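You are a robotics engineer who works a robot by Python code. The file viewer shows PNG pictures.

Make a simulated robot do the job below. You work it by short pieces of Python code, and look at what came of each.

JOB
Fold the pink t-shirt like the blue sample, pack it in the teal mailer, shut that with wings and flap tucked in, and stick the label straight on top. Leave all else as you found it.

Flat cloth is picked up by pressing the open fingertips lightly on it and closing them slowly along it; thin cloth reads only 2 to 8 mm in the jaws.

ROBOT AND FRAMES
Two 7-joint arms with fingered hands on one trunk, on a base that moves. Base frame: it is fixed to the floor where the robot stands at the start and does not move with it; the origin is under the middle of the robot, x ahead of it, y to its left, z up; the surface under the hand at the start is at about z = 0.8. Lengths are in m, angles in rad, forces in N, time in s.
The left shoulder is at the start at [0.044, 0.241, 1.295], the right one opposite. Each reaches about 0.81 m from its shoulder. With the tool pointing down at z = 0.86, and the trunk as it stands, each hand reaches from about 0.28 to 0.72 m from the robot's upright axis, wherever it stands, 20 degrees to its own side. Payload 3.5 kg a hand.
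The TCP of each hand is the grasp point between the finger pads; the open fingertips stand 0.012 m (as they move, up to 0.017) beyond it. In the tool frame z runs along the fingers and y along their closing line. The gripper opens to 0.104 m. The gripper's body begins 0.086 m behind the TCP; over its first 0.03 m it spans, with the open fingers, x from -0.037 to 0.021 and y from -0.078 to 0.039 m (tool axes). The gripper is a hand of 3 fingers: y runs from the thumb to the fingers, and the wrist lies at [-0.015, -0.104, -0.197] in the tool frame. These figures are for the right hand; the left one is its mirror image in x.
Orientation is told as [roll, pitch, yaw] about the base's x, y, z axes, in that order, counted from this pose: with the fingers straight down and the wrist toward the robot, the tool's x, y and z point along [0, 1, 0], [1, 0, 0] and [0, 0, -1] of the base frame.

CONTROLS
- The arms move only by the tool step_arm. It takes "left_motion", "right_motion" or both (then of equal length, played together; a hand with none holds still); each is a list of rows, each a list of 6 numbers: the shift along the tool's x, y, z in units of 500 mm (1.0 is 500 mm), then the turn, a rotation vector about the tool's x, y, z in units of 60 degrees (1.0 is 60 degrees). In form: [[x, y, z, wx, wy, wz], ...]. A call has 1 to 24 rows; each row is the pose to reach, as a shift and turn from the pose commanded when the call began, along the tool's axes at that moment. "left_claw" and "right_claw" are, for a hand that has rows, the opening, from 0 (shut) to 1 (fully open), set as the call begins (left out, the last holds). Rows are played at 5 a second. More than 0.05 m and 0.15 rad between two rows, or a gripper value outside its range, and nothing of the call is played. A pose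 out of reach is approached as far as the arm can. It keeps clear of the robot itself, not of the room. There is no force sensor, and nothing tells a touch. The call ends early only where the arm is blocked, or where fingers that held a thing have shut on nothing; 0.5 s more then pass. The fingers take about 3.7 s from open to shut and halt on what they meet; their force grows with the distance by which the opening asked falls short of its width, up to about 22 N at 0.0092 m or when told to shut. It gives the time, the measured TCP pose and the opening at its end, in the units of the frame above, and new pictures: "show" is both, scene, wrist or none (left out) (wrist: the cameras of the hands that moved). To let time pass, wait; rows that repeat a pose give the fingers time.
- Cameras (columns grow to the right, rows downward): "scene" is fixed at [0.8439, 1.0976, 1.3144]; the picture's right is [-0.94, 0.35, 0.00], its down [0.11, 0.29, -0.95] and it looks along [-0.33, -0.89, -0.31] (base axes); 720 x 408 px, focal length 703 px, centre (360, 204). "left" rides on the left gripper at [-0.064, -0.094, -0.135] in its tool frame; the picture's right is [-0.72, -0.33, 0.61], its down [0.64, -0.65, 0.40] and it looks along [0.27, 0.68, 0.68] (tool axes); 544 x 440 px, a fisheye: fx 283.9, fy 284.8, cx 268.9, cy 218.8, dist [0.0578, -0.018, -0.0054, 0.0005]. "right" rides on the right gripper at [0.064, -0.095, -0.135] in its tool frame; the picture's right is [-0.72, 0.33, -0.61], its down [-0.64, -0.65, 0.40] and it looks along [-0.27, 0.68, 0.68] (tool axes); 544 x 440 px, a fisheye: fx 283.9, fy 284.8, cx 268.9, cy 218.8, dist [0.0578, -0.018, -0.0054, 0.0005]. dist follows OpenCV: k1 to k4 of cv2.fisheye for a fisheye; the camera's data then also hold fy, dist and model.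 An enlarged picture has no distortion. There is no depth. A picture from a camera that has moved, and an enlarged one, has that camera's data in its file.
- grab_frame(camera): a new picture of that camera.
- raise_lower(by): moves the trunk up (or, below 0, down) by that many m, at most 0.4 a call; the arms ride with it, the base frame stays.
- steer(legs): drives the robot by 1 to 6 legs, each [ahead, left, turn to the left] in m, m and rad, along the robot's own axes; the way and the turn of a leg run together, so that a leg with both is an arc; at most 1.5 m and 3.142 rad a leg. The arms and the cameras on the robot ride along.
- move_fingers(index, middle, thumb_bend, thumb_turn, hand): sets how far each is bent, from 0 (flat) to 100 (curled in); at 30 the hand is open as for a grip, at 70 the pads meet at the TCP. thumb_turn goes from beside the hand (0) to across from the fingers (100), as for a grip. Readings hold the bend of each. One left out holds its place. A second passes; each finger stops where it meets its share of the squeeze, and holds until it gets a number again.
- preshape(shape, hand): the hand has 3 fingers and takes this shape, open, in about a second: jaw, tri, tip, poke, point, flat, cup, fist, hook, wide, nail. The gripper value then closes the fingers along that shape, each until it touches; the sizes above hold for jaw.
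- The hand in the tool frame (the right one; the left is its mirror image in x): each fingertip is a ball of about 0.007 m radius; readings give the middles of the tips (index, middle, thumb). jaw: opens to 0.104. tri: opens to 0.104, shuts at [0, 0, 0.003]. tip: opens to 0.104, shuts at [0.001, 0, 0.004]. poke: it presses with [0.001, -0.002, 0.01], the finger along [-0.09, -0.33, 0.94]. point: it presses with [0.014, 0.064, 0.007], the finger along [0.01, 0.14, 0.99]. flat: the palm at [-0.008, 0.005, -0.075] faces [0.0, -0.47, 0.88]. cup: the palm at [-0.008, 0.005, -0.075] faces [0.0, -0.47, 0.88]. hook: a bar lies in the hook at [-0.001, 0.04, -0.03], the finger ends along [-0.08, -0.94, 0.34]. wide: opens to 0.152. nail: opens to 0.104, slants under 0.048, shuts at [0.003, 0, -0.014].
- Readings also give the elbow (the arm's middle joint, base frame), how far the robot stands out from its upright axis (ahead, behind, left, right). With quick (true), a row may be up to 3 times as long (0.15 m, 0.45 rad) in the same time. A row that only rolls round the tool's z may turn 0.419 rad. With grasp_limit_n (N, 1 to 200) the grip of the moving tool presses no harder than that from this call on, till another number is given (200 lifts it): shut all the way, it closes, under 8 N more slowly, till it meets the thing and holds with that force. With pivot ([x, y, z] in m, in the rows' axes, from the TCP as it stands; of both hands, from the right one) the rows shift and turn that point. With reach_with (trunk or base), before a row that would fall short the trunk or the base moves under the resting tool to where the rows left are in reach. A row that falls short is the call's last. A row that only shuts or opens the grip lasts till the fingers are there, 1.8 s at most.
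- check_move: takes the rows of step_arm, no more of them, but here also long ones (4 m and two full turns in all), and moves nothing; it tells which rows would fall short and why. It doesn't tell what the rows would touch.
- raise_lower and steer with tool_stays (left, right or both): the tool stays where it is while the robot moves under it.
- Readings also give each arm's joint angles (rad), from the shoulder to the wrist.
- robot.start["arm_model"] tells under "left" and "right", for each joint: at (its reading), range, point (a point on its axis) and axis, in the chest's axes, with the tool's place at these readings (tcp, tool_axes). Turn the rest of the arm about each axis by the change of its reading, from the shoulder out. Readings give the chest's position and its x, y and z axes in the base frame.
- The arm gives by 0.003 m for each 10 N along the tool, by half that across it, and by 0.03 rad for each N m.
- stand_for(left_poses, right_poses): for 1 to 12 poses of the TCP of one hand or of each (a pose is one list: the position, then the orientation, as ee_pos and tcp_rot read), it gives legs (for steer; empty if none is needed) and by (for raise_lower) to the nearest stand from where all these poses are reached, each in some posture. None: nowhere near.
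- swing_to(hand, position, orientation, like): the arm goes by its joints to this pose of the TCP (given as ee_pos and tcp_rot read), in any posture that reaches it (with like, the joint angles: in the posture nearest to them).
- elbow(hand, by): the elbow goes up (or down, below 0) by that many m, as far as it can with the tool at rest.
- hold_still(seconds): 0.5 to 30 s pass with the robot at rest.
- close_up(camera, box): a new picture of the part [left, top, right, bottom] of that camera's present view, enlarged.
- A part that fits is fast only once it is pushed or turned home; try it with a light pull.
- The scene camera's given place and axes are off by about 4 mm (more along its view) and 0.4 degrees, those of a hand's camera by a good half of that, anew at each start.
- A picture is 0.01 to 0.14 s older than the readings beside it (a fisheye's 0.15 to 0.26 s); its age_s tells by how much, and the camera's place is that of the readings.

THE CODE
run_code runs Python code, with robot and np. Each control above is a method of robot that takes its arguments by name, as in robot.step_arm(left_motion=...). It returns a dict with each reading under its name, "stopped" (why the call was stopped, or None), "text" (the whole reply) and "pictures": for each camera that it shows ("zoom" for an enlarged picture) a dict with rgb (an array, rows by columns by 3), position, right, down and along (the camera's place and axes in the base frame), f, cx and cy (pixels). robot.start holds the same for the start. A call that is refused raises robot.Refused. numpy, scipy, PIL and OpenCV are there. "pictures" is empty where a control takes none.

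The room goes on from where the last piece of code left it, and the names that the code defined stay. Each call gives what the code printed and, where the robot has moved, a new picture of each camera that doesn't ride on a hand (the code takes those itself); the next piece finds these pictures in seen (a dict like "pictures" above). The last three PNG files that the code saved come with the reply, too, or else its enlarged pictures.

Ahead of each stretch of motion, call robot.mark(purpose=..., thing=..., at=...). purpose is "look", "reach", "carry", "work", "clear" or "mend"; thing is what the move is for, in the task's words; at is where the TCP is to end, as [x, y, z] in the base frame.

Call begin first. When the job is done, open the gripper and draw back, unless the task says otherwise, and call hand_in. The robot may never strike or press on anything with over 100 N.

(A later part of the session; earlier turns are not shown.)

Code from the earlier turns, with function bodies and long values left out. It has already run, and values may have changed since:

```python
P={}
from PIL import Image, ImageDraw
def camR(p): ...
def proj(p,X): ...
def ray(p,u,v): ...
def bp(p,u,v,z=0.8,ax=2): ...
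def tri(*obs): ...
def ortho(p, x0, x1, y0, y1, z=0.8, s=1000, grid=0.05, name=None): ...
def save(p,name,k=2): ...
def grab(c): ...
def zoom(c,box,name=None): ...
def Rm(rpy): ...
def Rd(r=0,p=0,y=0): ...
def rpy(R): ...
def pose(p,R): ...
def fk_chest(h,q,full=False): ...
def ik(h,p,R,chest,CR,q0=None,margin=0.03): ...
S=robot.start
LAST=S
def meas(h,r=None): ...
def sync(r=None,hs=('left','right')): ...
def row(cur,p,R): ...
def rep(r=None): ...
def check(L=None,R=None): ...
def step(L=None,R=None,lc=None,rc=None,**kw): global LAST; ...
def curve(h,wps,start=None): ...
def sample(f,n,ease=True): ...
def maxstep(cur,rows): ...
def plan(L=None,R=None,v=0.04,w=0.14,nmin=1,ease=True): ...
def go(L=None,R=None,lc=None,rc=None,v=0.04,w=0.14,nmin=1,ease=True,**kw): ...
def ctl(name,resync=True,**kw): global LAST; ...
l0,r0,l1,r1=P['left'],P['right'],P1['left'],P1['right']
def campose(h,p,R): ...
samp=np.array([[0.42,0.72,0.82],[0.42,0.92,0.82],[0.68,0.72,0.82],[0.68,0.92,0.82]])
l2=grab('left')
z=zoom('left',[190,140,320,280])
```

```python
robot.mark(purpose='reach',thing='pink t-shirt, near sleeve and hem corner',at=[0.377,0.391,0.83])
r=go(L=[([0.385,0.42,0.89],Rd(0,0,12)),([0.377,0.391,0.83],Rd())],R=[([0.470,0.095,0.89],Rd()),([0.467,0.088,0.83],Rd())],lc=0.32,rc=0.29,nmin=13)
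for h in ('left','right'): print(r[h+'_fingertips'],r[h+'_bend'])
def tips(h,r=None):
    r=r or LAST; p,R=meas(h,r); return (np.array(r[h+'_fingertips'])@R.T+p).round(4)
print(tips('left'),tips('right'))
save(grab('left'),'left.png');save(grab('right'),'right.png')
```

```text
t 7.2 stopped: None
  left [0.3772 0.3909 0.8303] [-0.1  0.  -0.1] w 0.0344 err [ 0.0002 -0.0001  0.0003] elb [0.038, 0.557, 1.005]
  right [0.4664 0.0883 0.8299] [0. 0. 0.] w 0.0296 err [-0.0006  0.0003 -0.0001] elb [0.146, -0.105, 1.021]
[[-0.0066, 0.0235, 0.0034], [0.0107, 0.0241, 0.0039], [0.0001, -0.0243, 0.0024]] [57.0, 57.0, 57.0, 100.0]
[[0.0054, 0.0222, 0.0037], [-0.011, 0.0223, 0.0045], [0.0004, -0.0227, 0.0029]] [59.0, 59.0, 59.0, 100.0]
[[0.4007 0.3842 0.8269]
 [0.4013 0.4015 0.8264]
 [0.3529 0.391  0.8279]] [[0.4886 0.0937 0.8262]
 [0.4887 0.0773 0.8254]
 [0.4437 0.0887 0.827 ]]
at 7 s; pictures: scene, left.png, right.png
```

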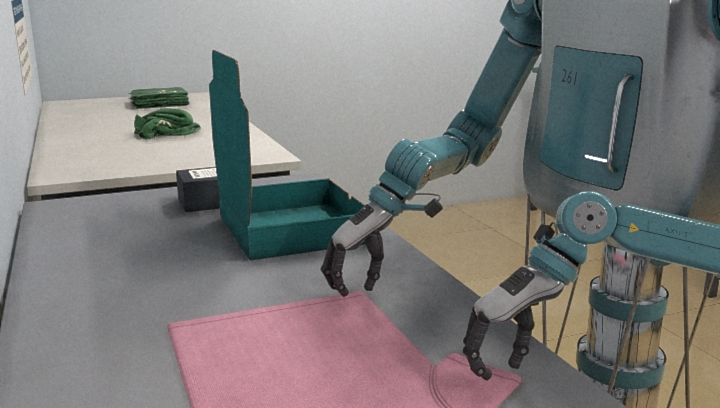

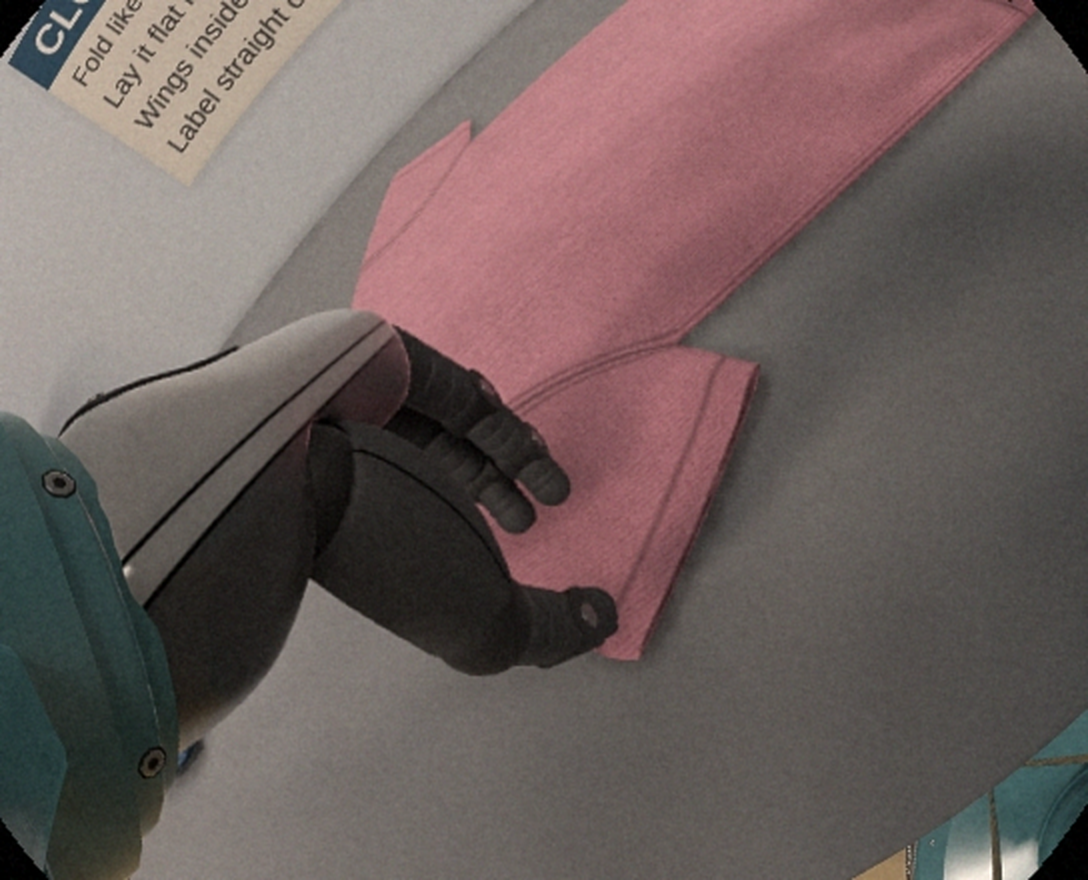

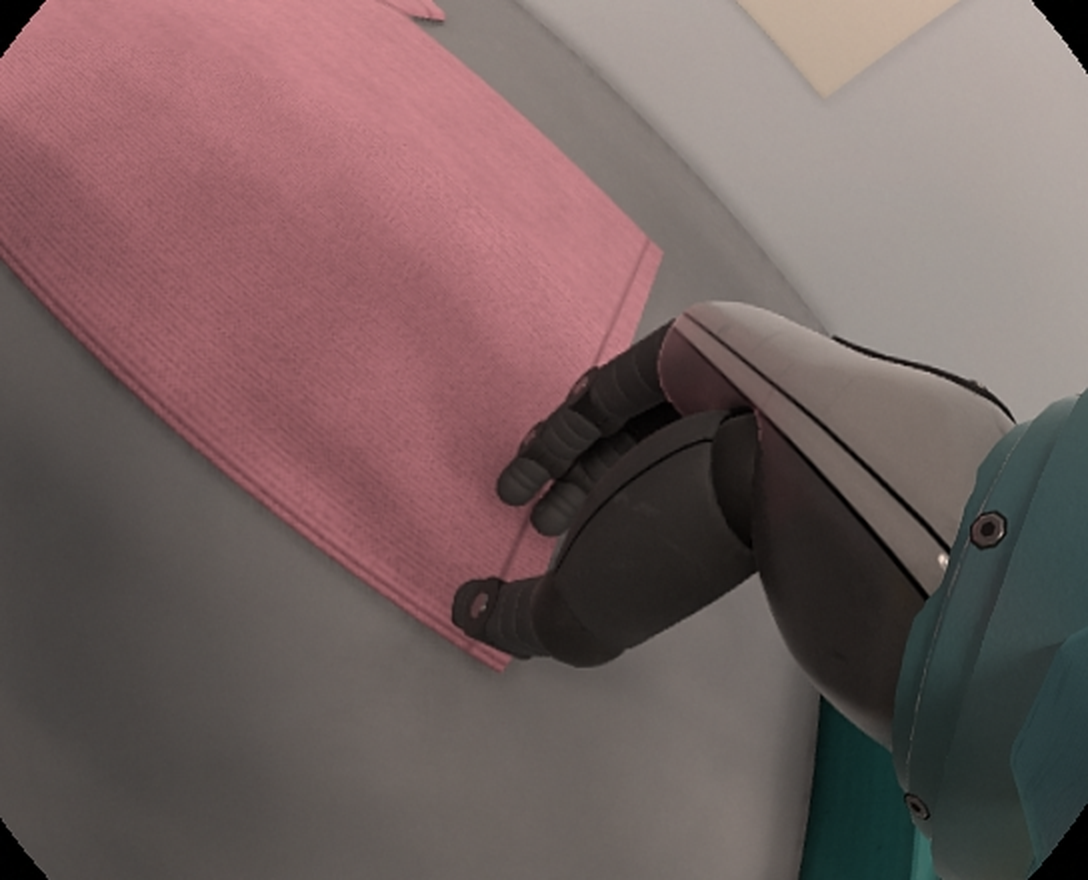

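```python
l3=grab('left'); r3=grab('right')
print('sleeve tip',tri((l1,874/2,559/2),(l2,928/2,810/2),(l3,639/2,659/2),(l0,495/2,746/2)))
print('sleeve low',tri((l1,929/2,359/2),(l3,758/2,365/2)))
print('hem near',tri((l0,852/2,284/2),(r0,81/2,468/2),(r1,393/2,769/2),(r3,503/2,672/2)))
print('hem far',tri((l0,611/2,135/2),(r0,380/2,210/2),(r3,663/2,253/2)))
save(zoom('left',[280,160,400,350]),'z1.png'); save(zoom('right',[180,250,290,350]),'z2.png'); save(zoom('scene',[420,320,540,408]),'z3.png')
```

```text
sleeve tip (array([0.3433, 0.3972, 0.8015]), [0.0008, 0.0021, 0.0015, 0.0018])
sleeve low (array([0.404 , 0.3066, 0.7994]), [0.0006, 0.0006])
hem near (array([0.4433, 0.0598, 0.7998]), [0.0002, 0.0011, 0.0008, 0.0005])
hem far (array([0.7731, 0.0631, 0.8017]), [0.0004, 0.0003, 0.0007])
at 7 s; pictures: z1.png, z2.png, z3.png
```

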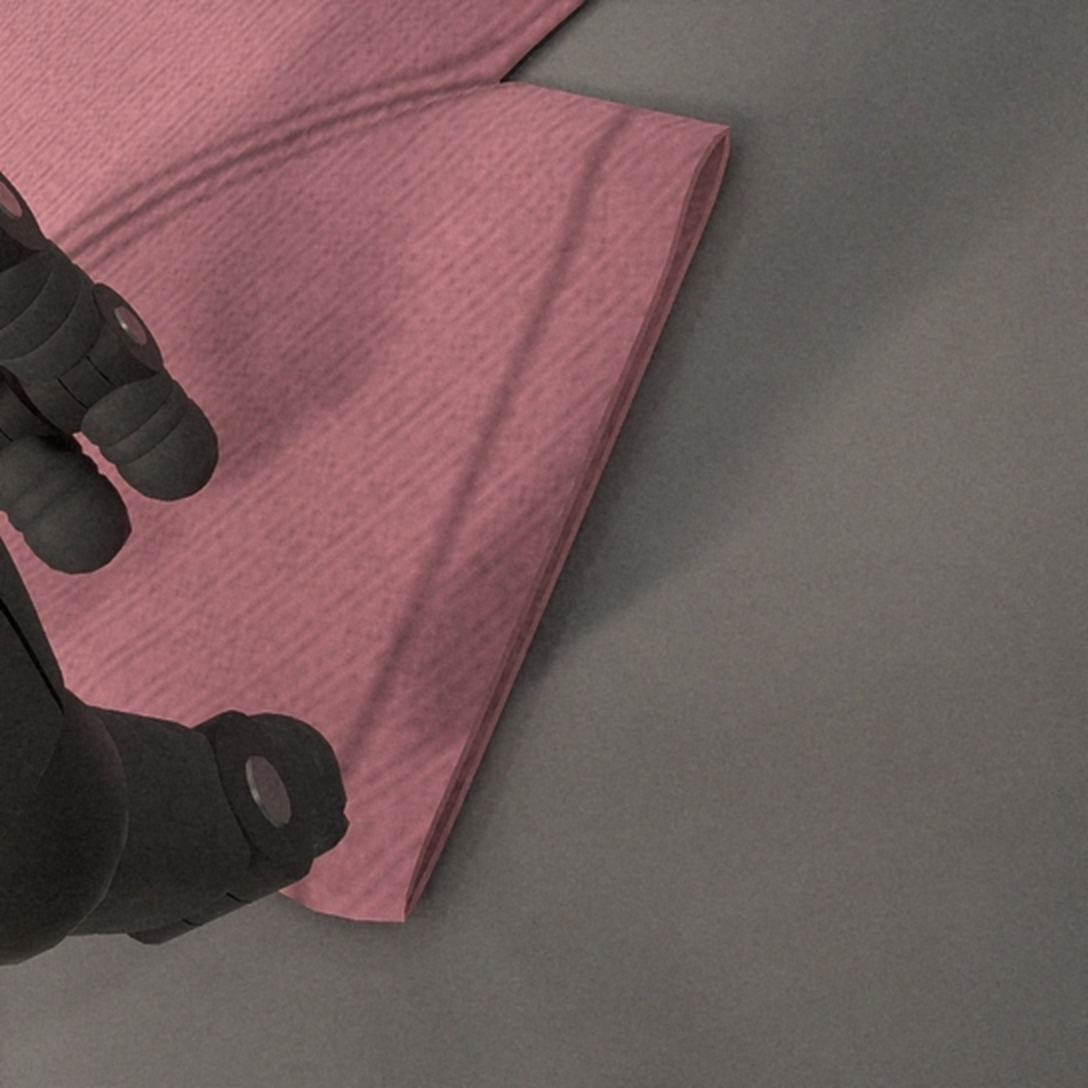

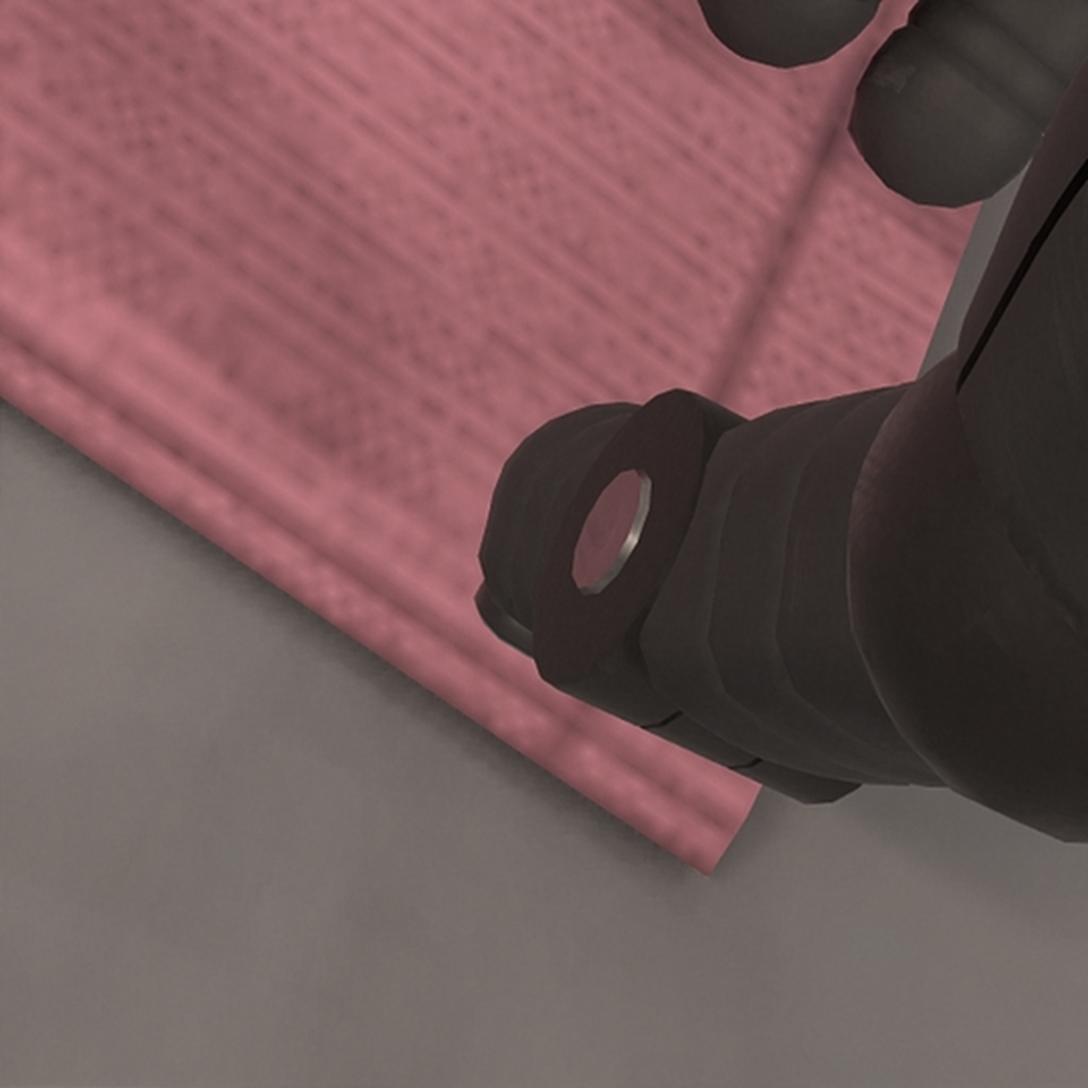

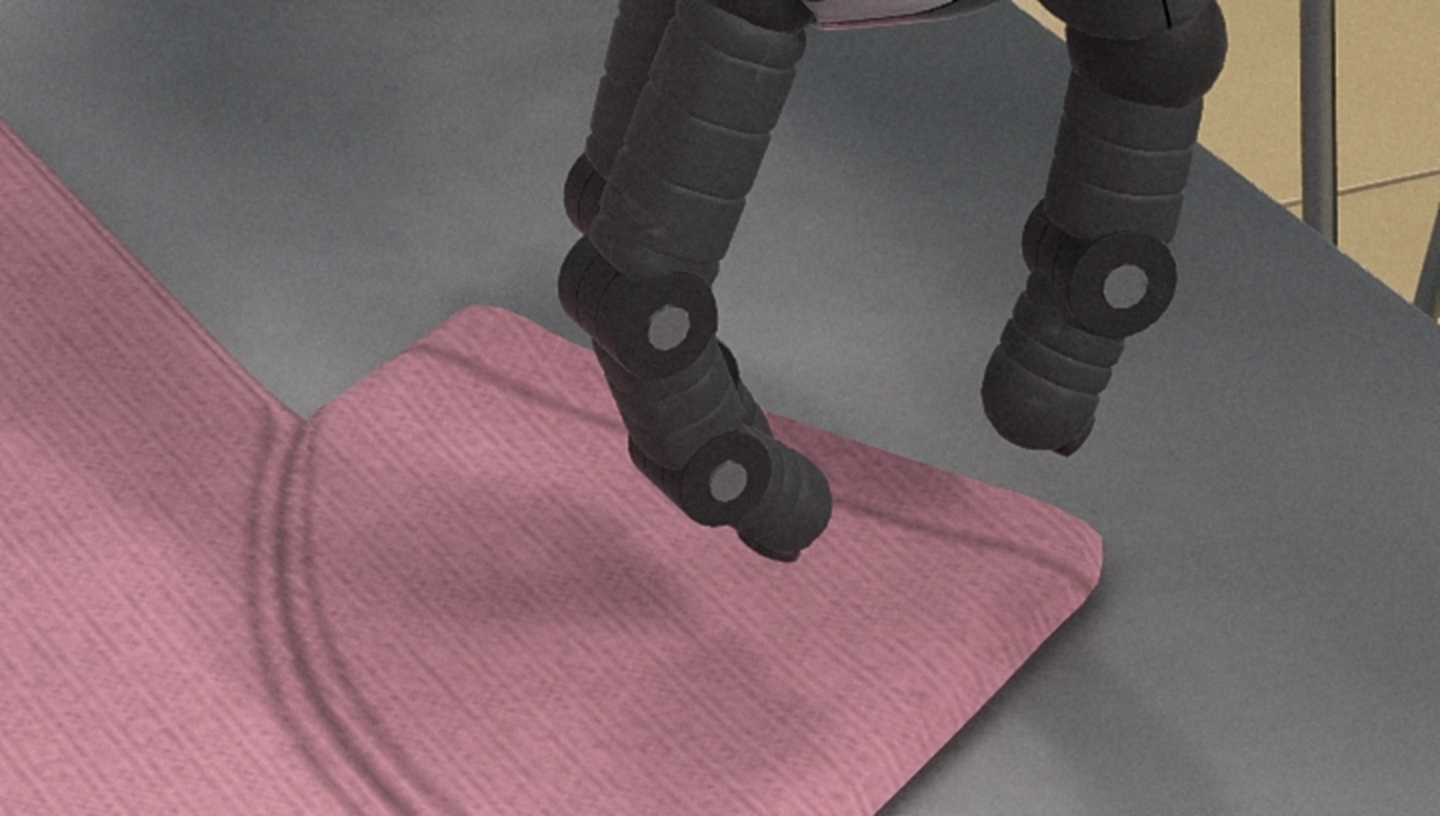

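```python
robot.mark(purpose='reach',thing='pink t-shirt, near sleeve and hem corner',at=[0.377,0.391,0.809])
r=go(L=[([0.377,0.391,0.809],Rd(0,-1.5,0))],R=[([0.467,0.088,0.809],Rd(0,-1.5,0))],v=0.007)
for h in ('left','right'): print(r[h+'_fingertips'],r[h+'_bend'],tips(h).tolist())
save(zoom('scene',[420,320,540,408]),'z3.png');save(zoom('scene',[310,260,400,320]),'z2.png')
```

```text
t 8.5 stopped: None
  left [0.3768 0.3908 0.8129] [-0.1 -1.1  0. ] w 0.0349 err [-0.0002 -0.0002  0.0039] elb [0.033, 0.555, 1.005]
  right [0.4673 0.0887 0.813 ] [ 0.1 -1.4  0.1] w 0.0306 err [0.0003 0.0007 0.004 ] elb [0.143, -0.104, 1.019]
[[-0.0066, 0.0235, 0.0034], [0.0107, 0.0241, 0.0039], [0.0004, -0.0256, 0.0028]] [57.0, 57.0, 56.0, 100.0] [[0.4004, 0.3842, 0.81], [0.401, 0.4015, 0.8094], [0.3513, 0.3912, 0.8096]]
[[0.0054, 0.0222, 0.0037], [-0.011, 0.0223, 0.0045], [0.0004, -0.0227, 0.0029]] [59.0, 59.0, 58.0, 100.0] [[0.4896, 0.0942, 0.8098], [0.4897, 0.0778, 0.809], [0.4447, 0.0891, 0.8096]]
at 9 s; pictures: scene, z3.png, z2.png
```

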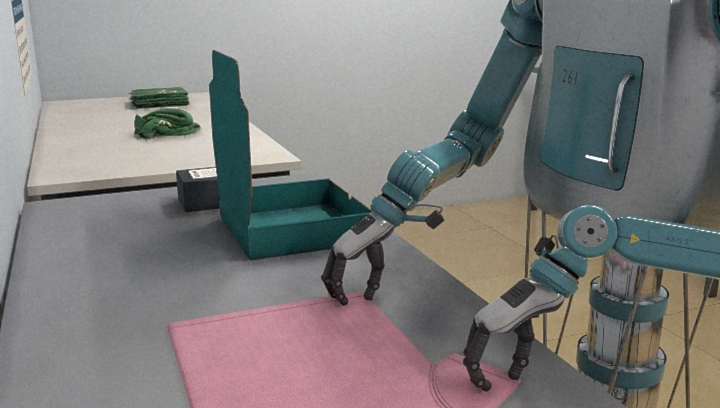

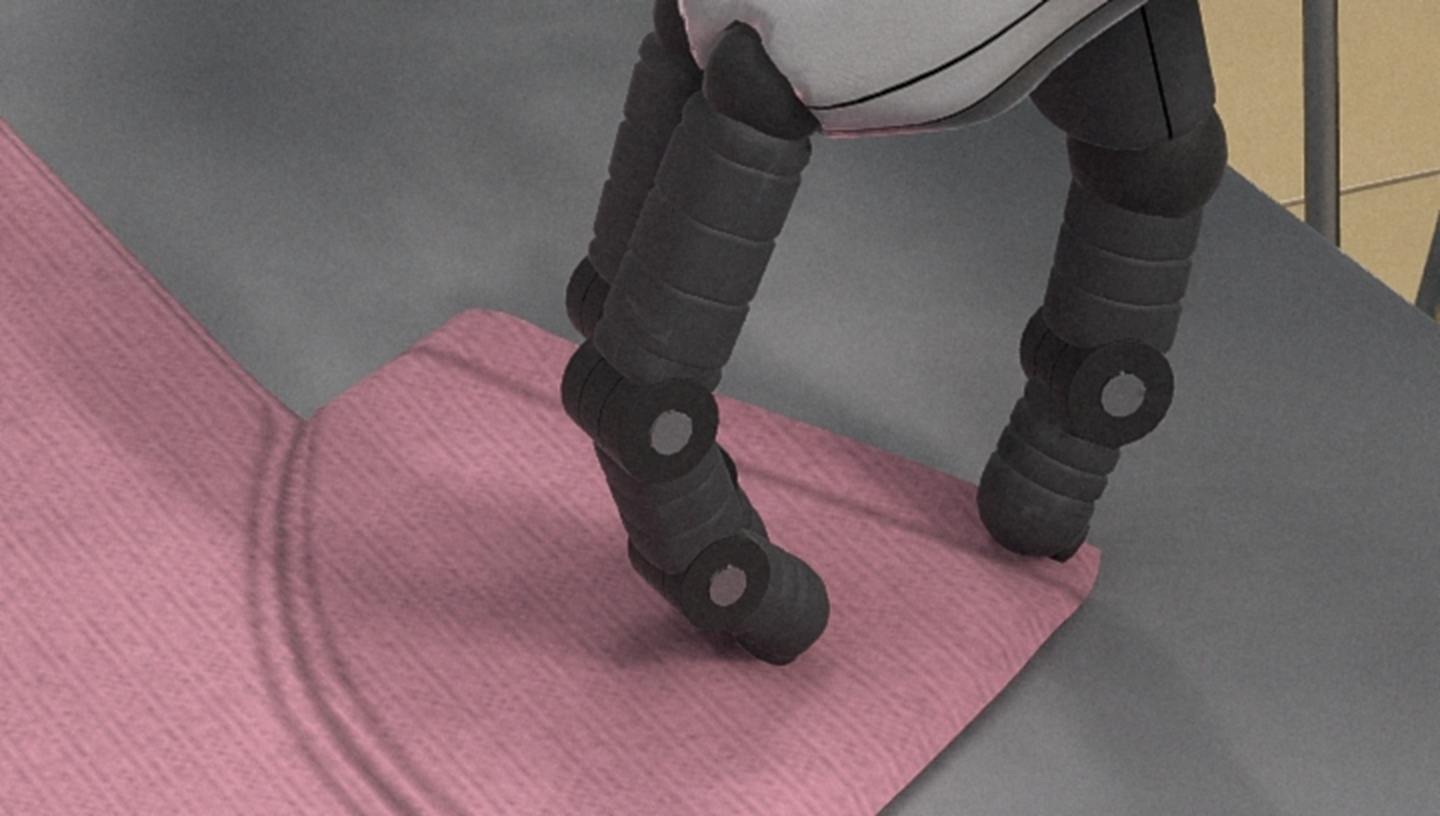

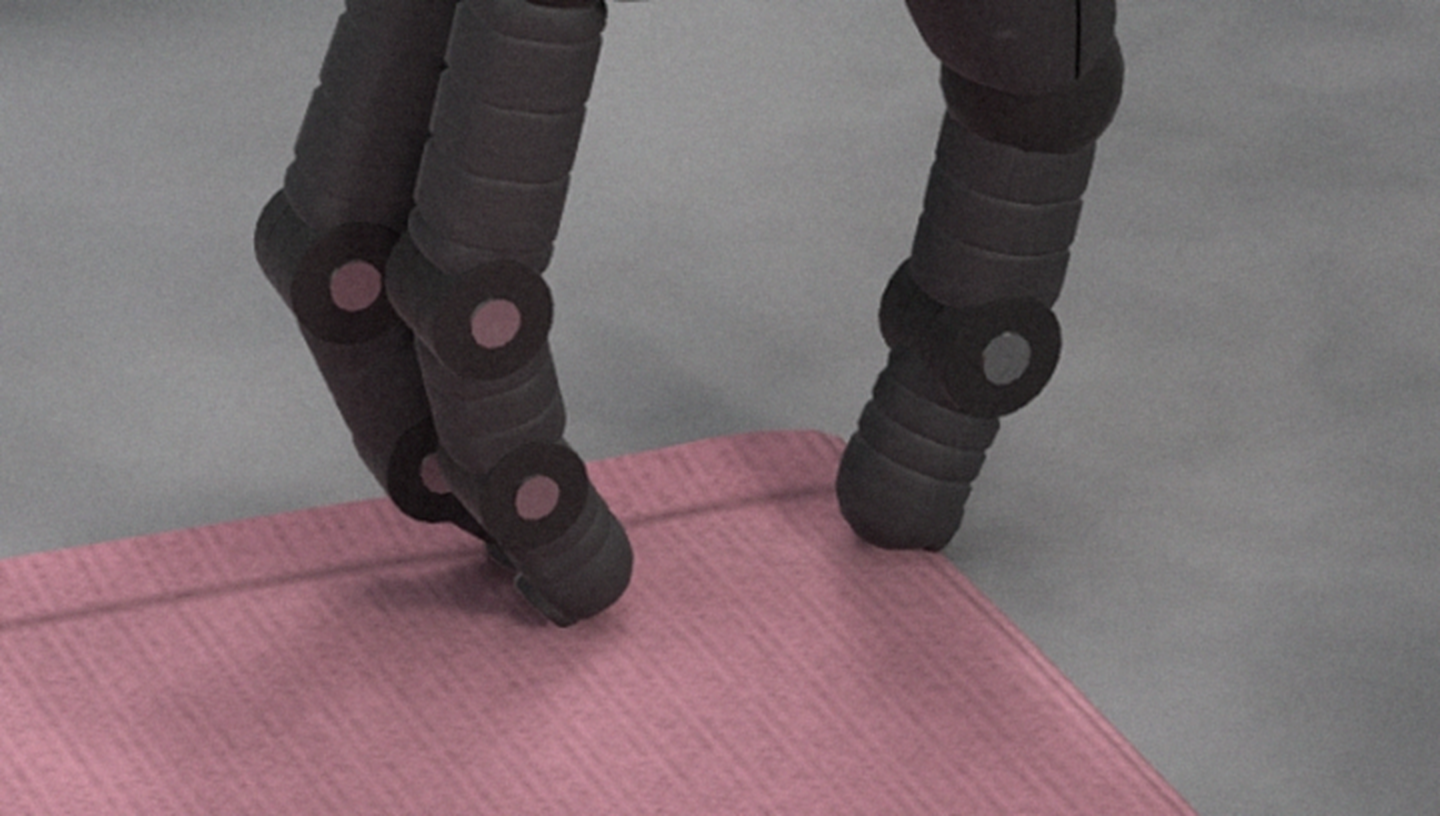

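```python
robot.mark(purpose='work',thing='pink t-shirt, pinch near side',at=[0.390,0.391,0.812])
Rg=Rd(0,-1.5,0)
def lin(p0,p1,n,R): return [(np.array(p0)+(np.array(p1)-np.array(p0))*(i+1)/n,R) for i in range(n)]
L=lin([0.377,0.391,0.812],[0.390,0.391,0.812],5,Rg); L+= [L[-1]]*3
Rr=lin([0.467,0.088,0.812],[0.478,0.088,0.812],5,Rg); Rr+=[Rr[-1]]*3
r=step(L,Rr,0,0); rep()
for h in ('left','right'): print(r[h+'_fingertips'],r[h+'_bend'],tips(h).tolist())
save(zoom('scene',[420,320,540,408]),'z3.png');save(zoom('scene',[310,260,400,320]),'z2.png')
a=zoom('left',[220,190,360,330]); b=zoom('right',[190,200,330,340]); save(np.hstack([a['rgb'],b['rgb']]),'z1.png',1.4)
```

```text
t 10.7 stopped: None
  left [0.3902 0.3908 0.8142] [ 0.2 -1.7  0. ] w 0.0 err [ 0.0002 -0.0002  0.0022] elb [0.042, 0.553, 1.003]
  right [0.4782 0.0885 0.8141] [-0.1 -1.6  0.1] w 0.0 err [0.0002 0.0005 0.0021] elb [0.15, -0.101, 1.02]
[[-0.0054, 0.0044, 0.0045], [0.0109, 0.0022, 0.0051], [-0.0002, -0.0098, 0.0041]] [69.0, 71.0, 70.0, 100.0] [[0.3947, 0.3854, 0.8098], [0.3926, 0.4017, 0.8092], [0.3805, 0.3906, 0.8098]]
[[0.0039, 0.0043, 0.004], [-0.0103, 0.0018, 0.0051], [-0.0004, -0.01, 0.0037]] [70.0, 71.0, 70.0, 100.0] [[0.4826, 0.0924, 0.8102], [0.4802, 0.0782, 0.8091], [0.4683, 0.0881, 0.8101]]
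at 11 s; pictures: scene, z3.png, z2.png, z1.png
```

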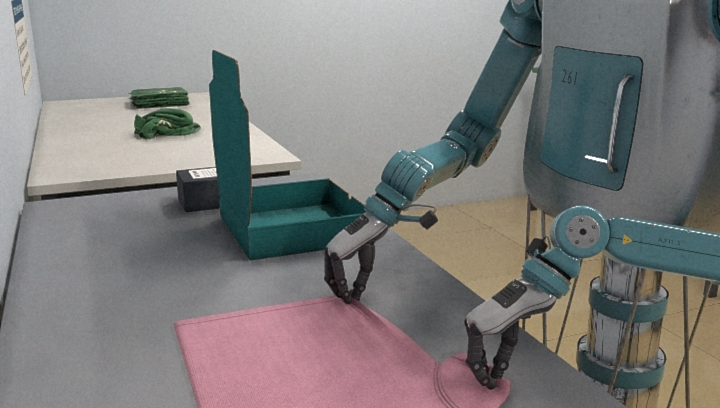

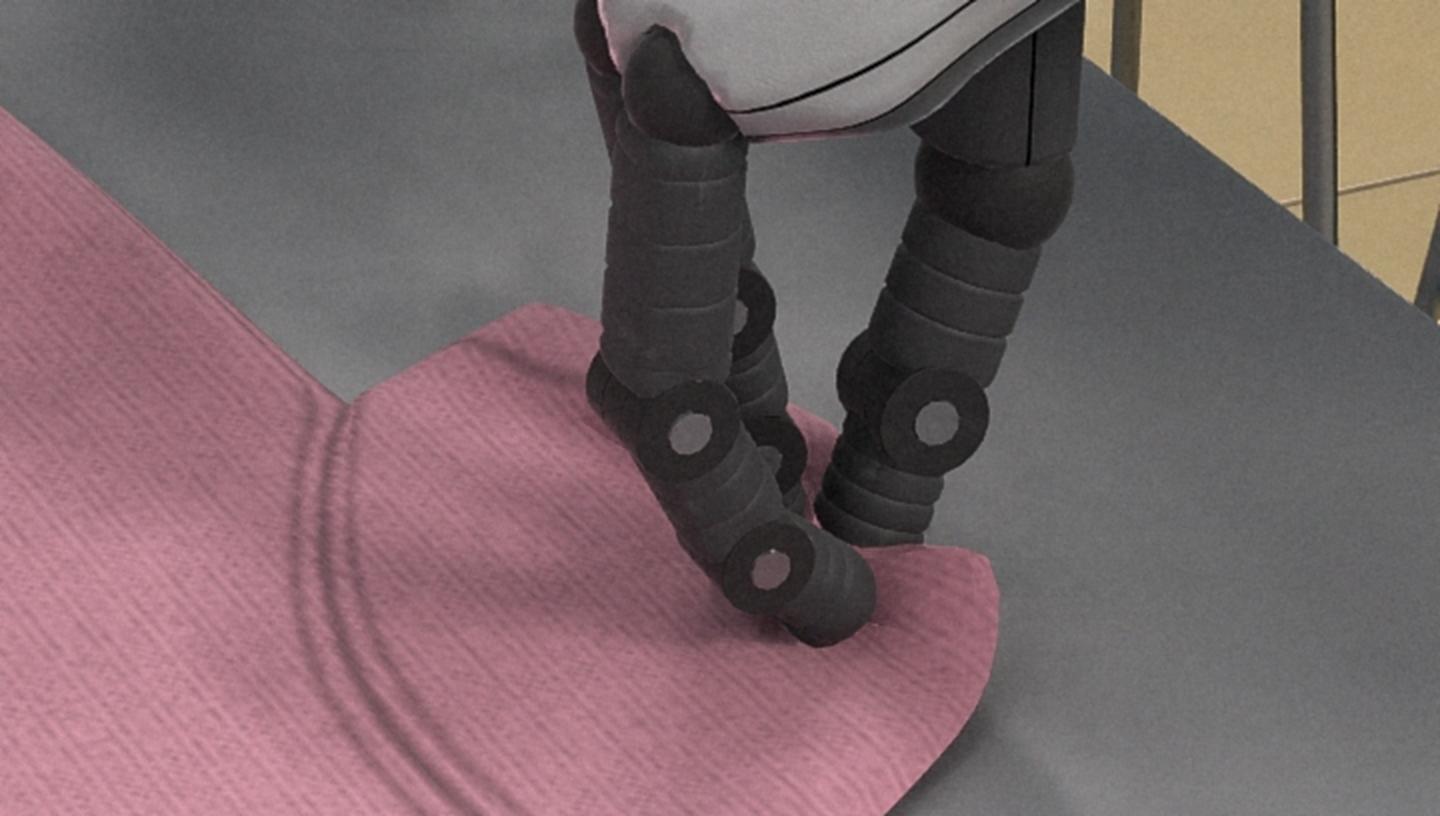

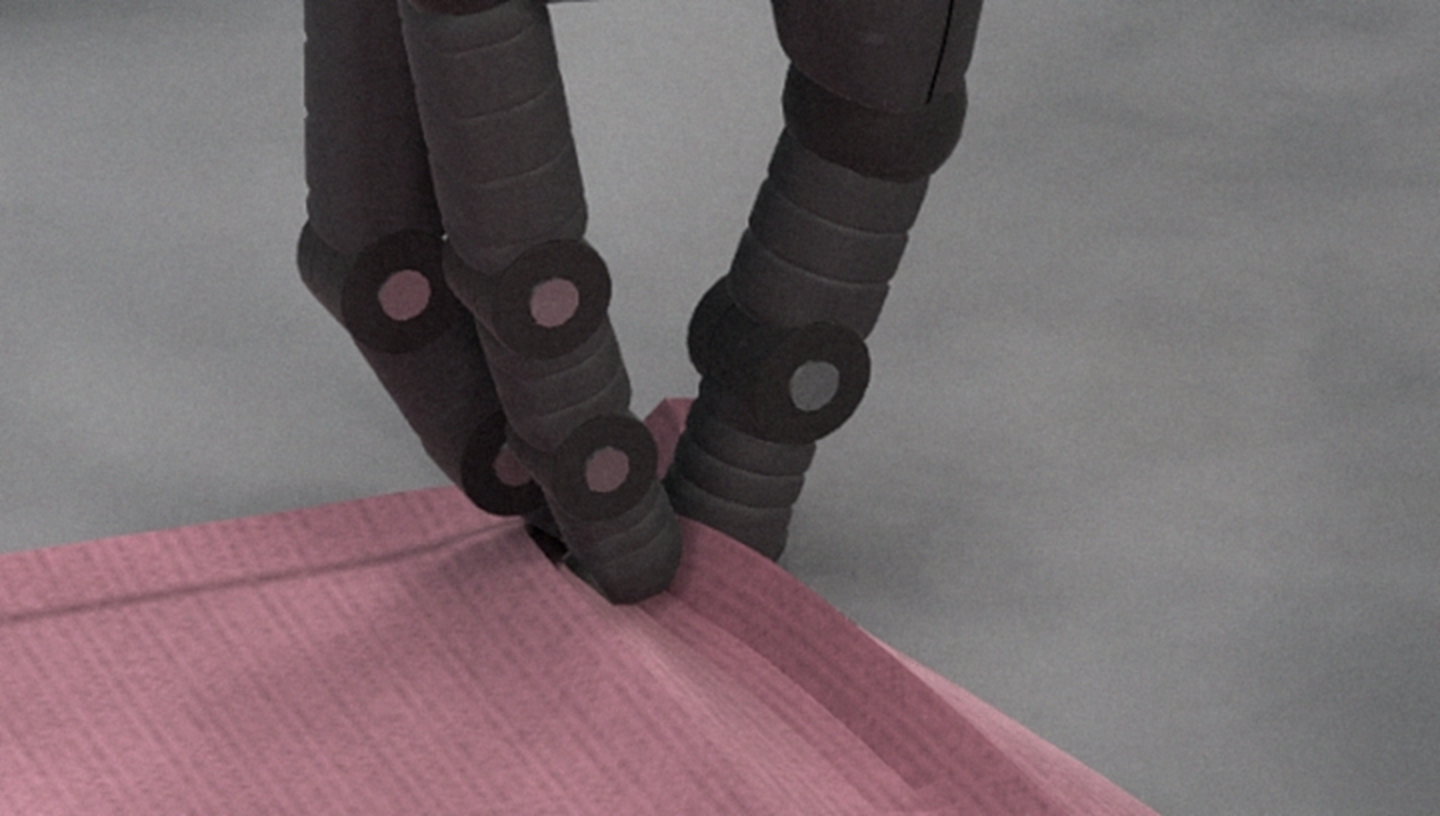

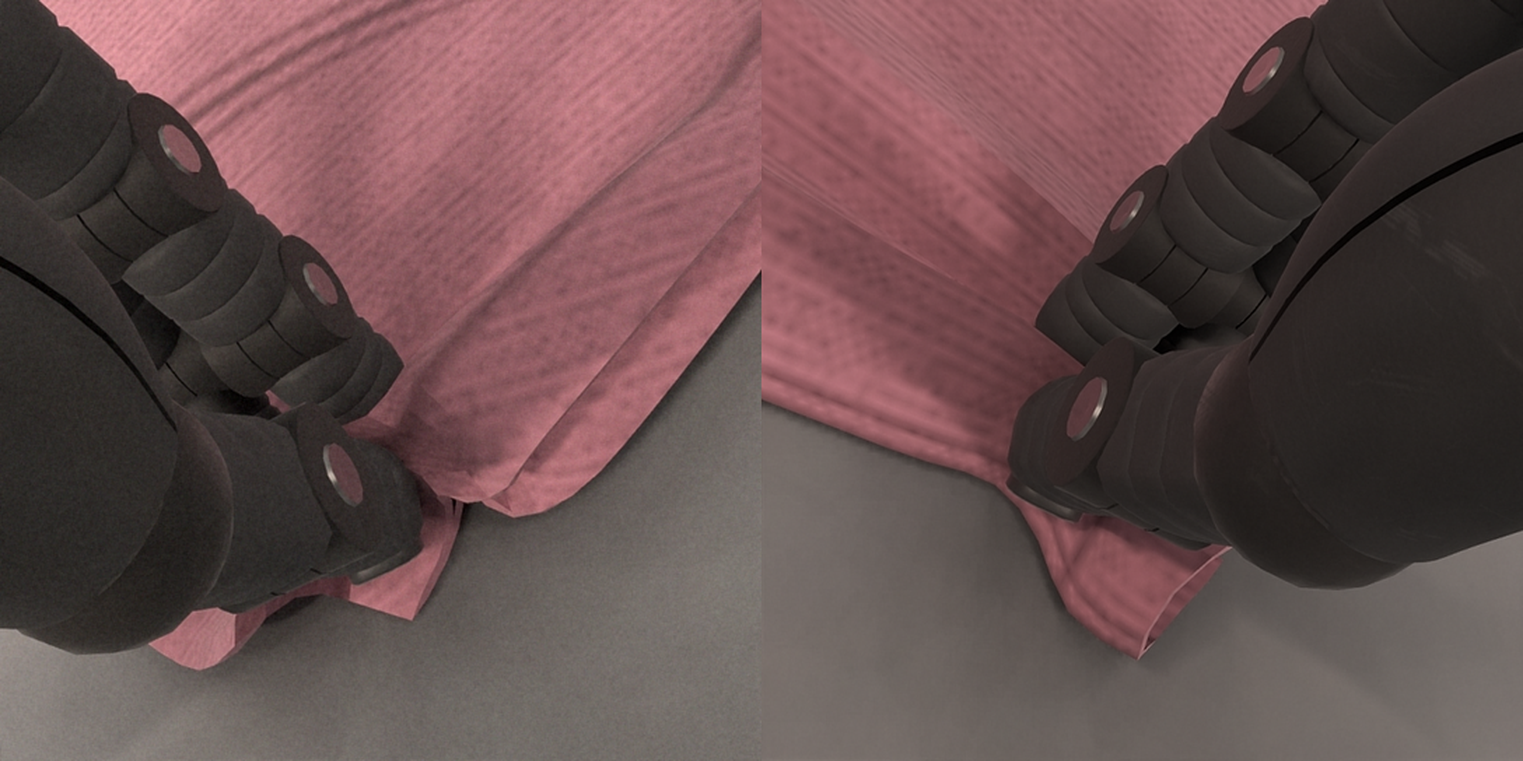

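```python
l4=grab('left'); r4=grab('right'); s4=grab('scene')
a=ortho(l4,0.3,0.92,0.0,0.56,z=0.802,s=1200); b=ortho(r4,0.3,0.92,0.0,0.56,z=0.802,s=1200)
Image.fromarray(np.hstack([a,b])).save('o1.png')
a=ortho(P['scene'],0.3,0.92,0.0,0.56,z=0.802,s=1200); b=ortho(s4,0.3,0.92,0.0,0.56,z=0.802,s=1200)
Image.fromarray(np.hstack([a,b])).save('o2.png')
```

```text
at 11 s; pictures: o1.png, o2.png
```

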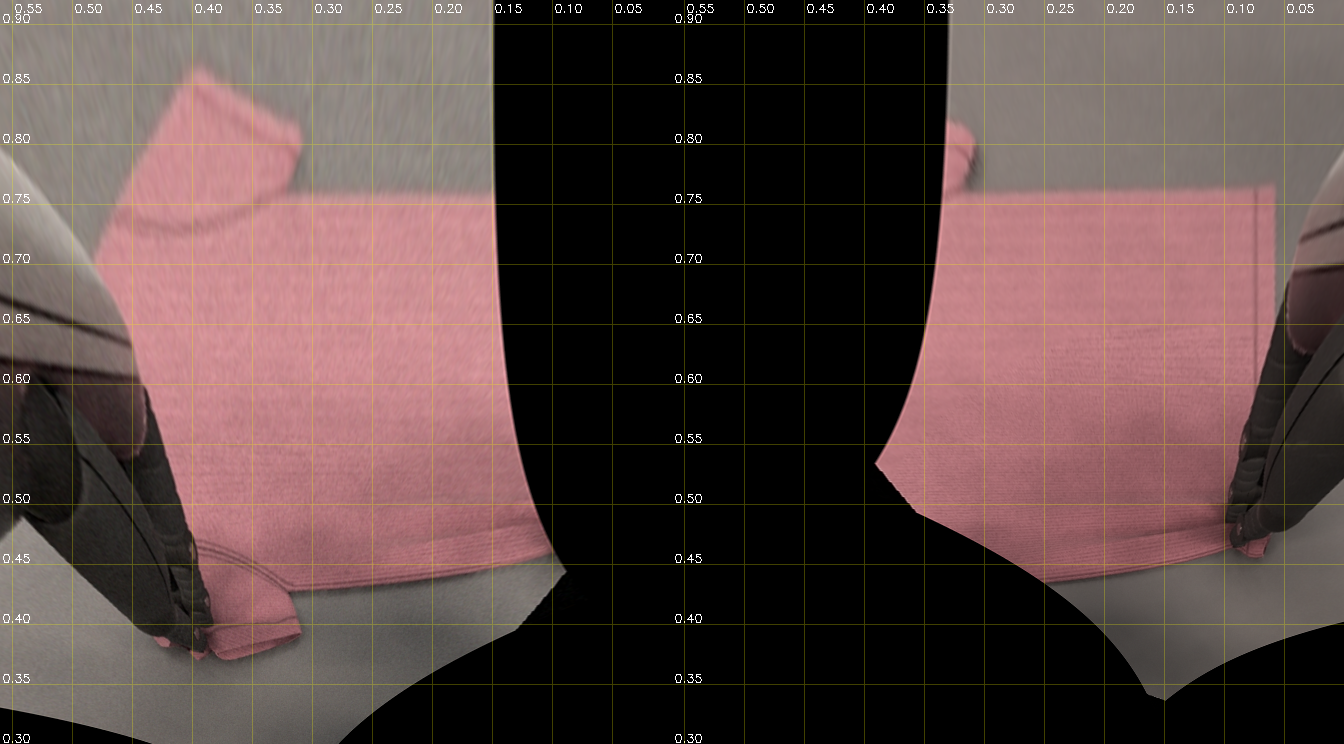

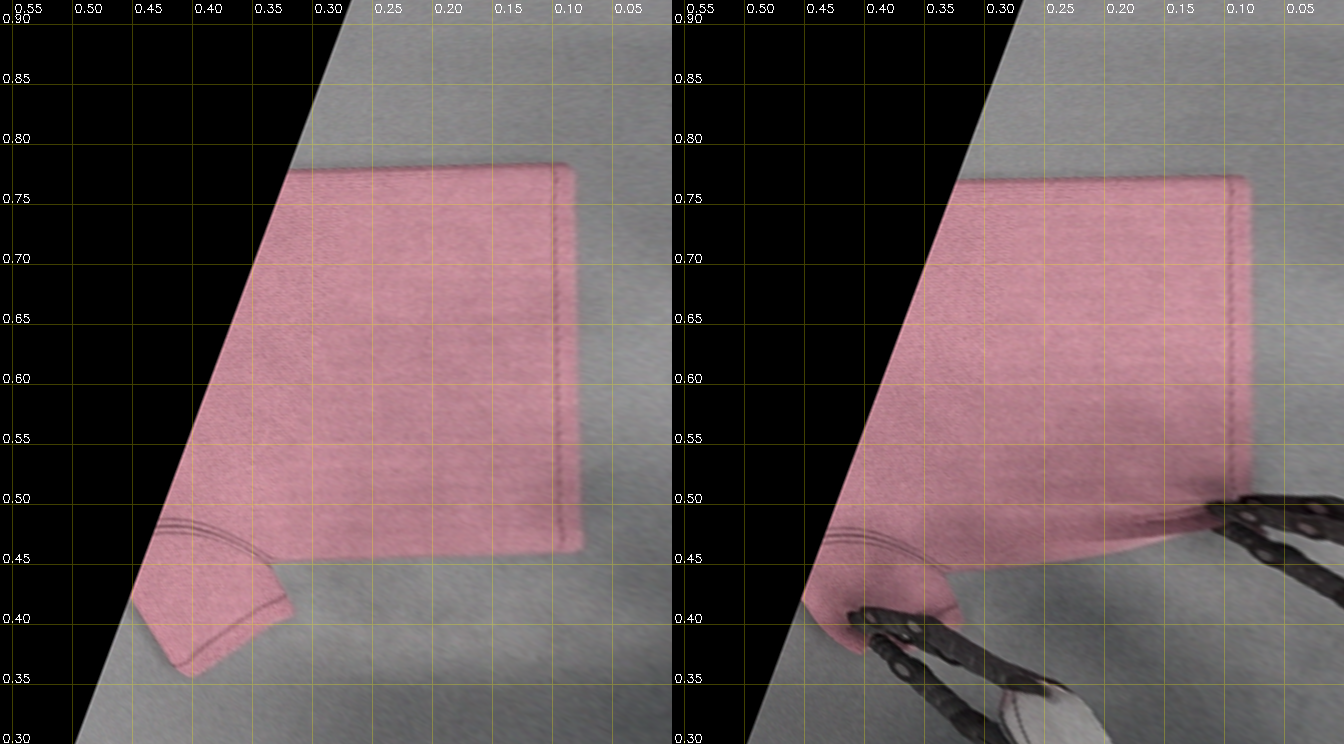

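```python
robot.mark(purpose='work',thing='pink t-shirt, fold near side',at=[0.621,0.391,0.826])
def arc(x0,x1,y0,y1,z0,z1,H,s,ax=0,sharp=0.35):
    # s in 0..1 ; blend of half circle and triangle
    u=(1-sharp)*(1-np.cos(np.pi*s))/2+sharp*s
    hh=(1-sharp)*np.sin(np.pi*s)+sharp*(1-(2*s-1)**2)
    return np.array([x0+(x1-x0)*u,y0+(y1-y0)*u,z0+(z1-z0)*u+H*hh])
aL=lambda s:arc(0.390,0.621,0.391,0.391,0.814,0.826,0.108,s)
aR=lambda s:arc(0.478,0.545,0.088,0.086,0.814,0.826,0.040,s)
ss=np.linspace(0,0.5,10)[1:]
r=step([(aL(s),Rg) for s in ss],[(aR(s),Rg) for s in ss]); rep()
save(zoom('scene',[260,220,580,408]),'z3.png')
save(grab('left'),'left.png',1.6);save(grab('right'),'right.png',1.6)
```

```text
t 13.2 stopped: None
  left [0.5055 0.3911 0.9279] [ 0.2 -1.4  0. ] w 0.0 err [ 0.      0.0001 -0.0001] elb [0.17, 0.529, 1.013]
  right [0.5116 0.0873 0.8602] [-0.1 -1.4  0. ] w 0.0 err [0.0001 0.0003 0.0002] elb [0.181, -0.098, 1.03]
at 14 s; pictures: scene, z3.png, left.png, right.png
```

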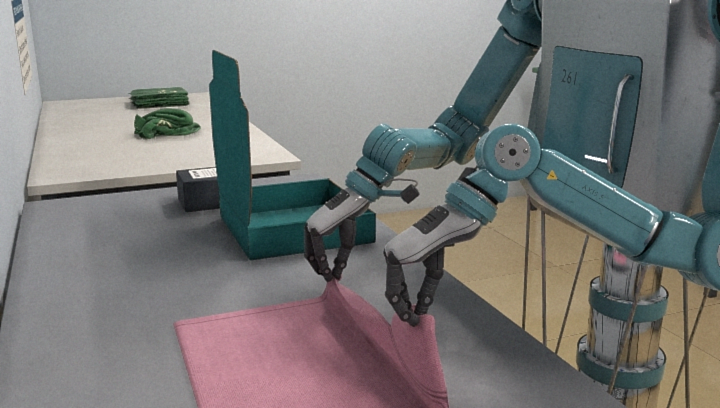

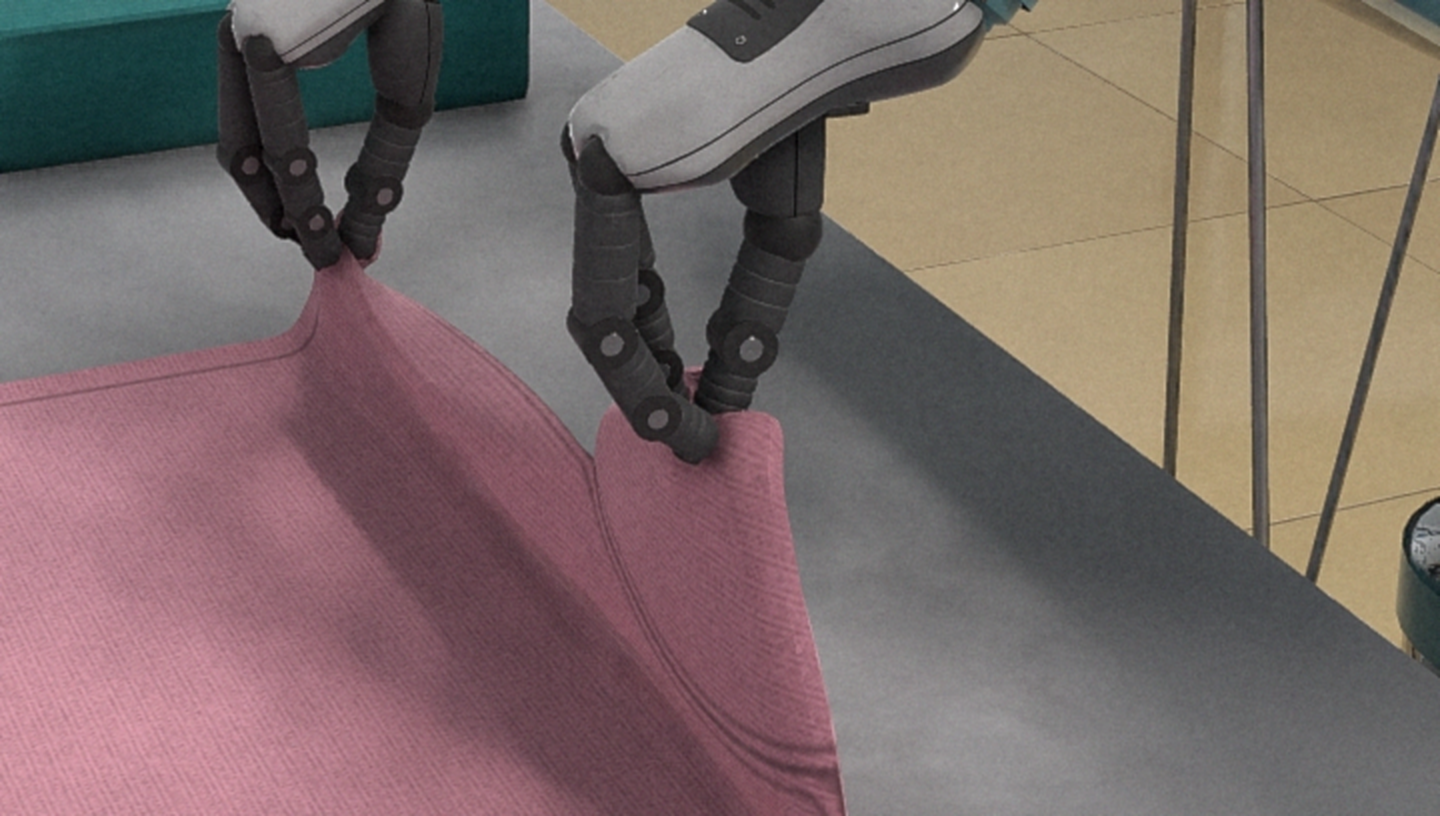

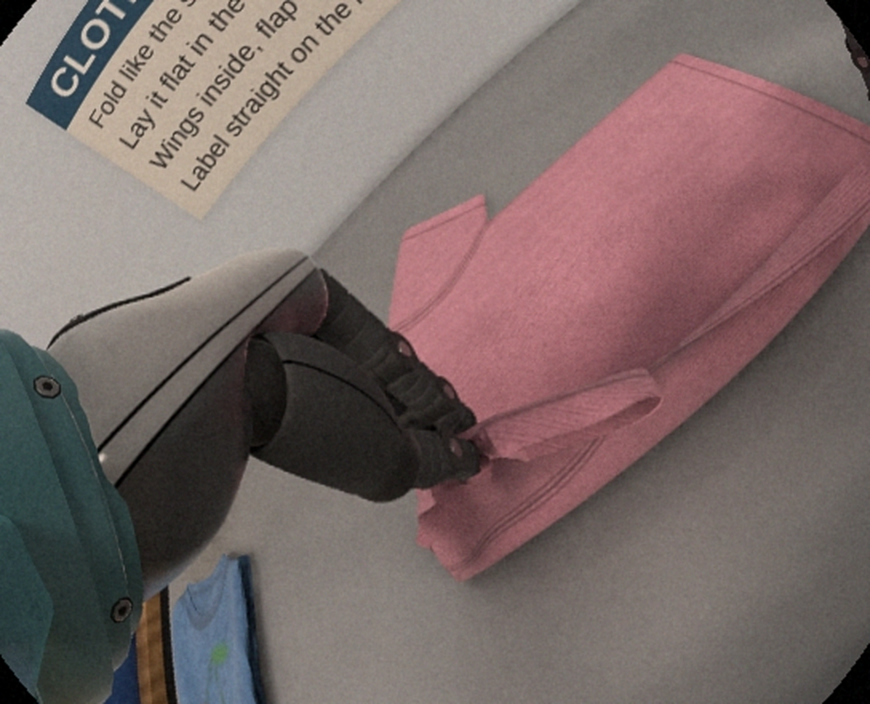

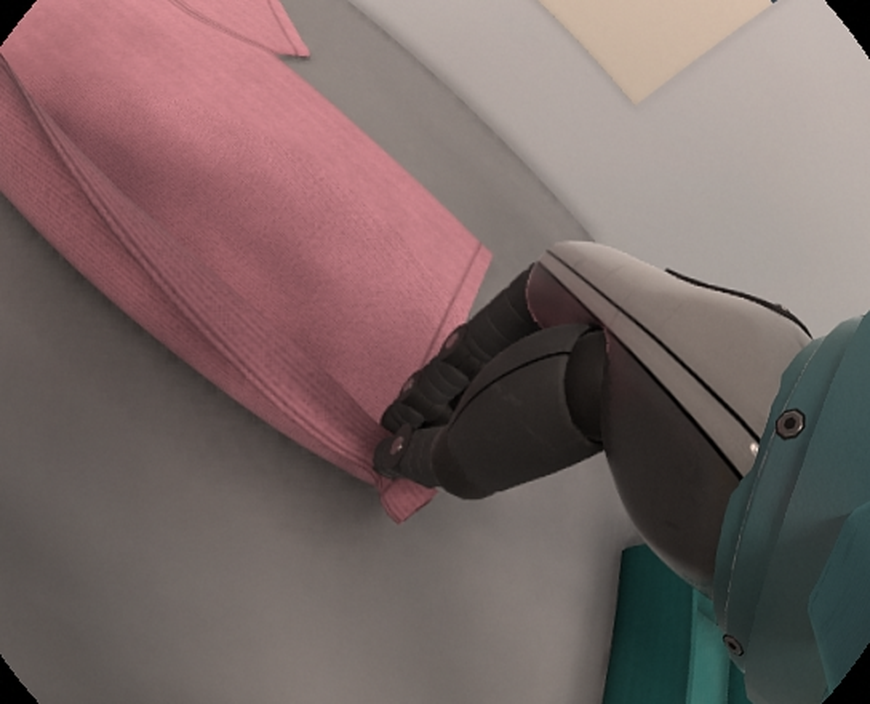

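```python
ss=np.linspace(0.5,1,11)[1:]
L=[(aL(s),Rd(0,-1.5+13*(s-0.5)*2,0)) for s in ss]; Rr=[(aR(s),Rd(0,-1.5+22*(s-0.5)*2,0)) for s in ss]
t=check(L,Rr)
if 'fall short' not in t:
    r=step(L,Rr); rep()
    save(zoom('scene',[160,220,480,408]),'z3.png')
    l5=grab('left'); r5=grab('right')
    a=ortho(l5,0.4,0.92,0.0,0.56,z=0.805,s=1300); b=ortho(r5,0.4,0.92,0.0,0.56,z=0.805,s=1300)
    Image.fromarray(np.hstack([a,b])).save('o1.png')
    save(np.hstack([l5['rgb'],r5['rgb']]),'z1.png',1.4)
```

```text
every row is in reach
left fingertips at the last pose, as now bent (base frame): [[0.623, 0.384, 0.821], [0.622, 0.4, 0.821], [0.611, 0.39, 0.824]]
right fingertips at the last pose, as now bent (base frame): [[0.547, 0.09, 0.821], [0.545, 0.075, 0.82], [0.534, 0.085, 0.826]]
t 16.2 stopped: None
  left [0.6209 0.3909 0.8264] [-0.1 11.7  0.1] w 0.0 err [-0.0001 -0.0001  0.0004] elb [0.297, 0.492, 1.09]
  right [0.545  0.0857 0.8259] [ 0.1 20.4  0.1] w 0.0 err [ 0.     -0.0003 -0.0001] elb [0.263, -0.048, 1.063]
at 17 s; pictures: scene, z3.png, o1.png, z1.png
```

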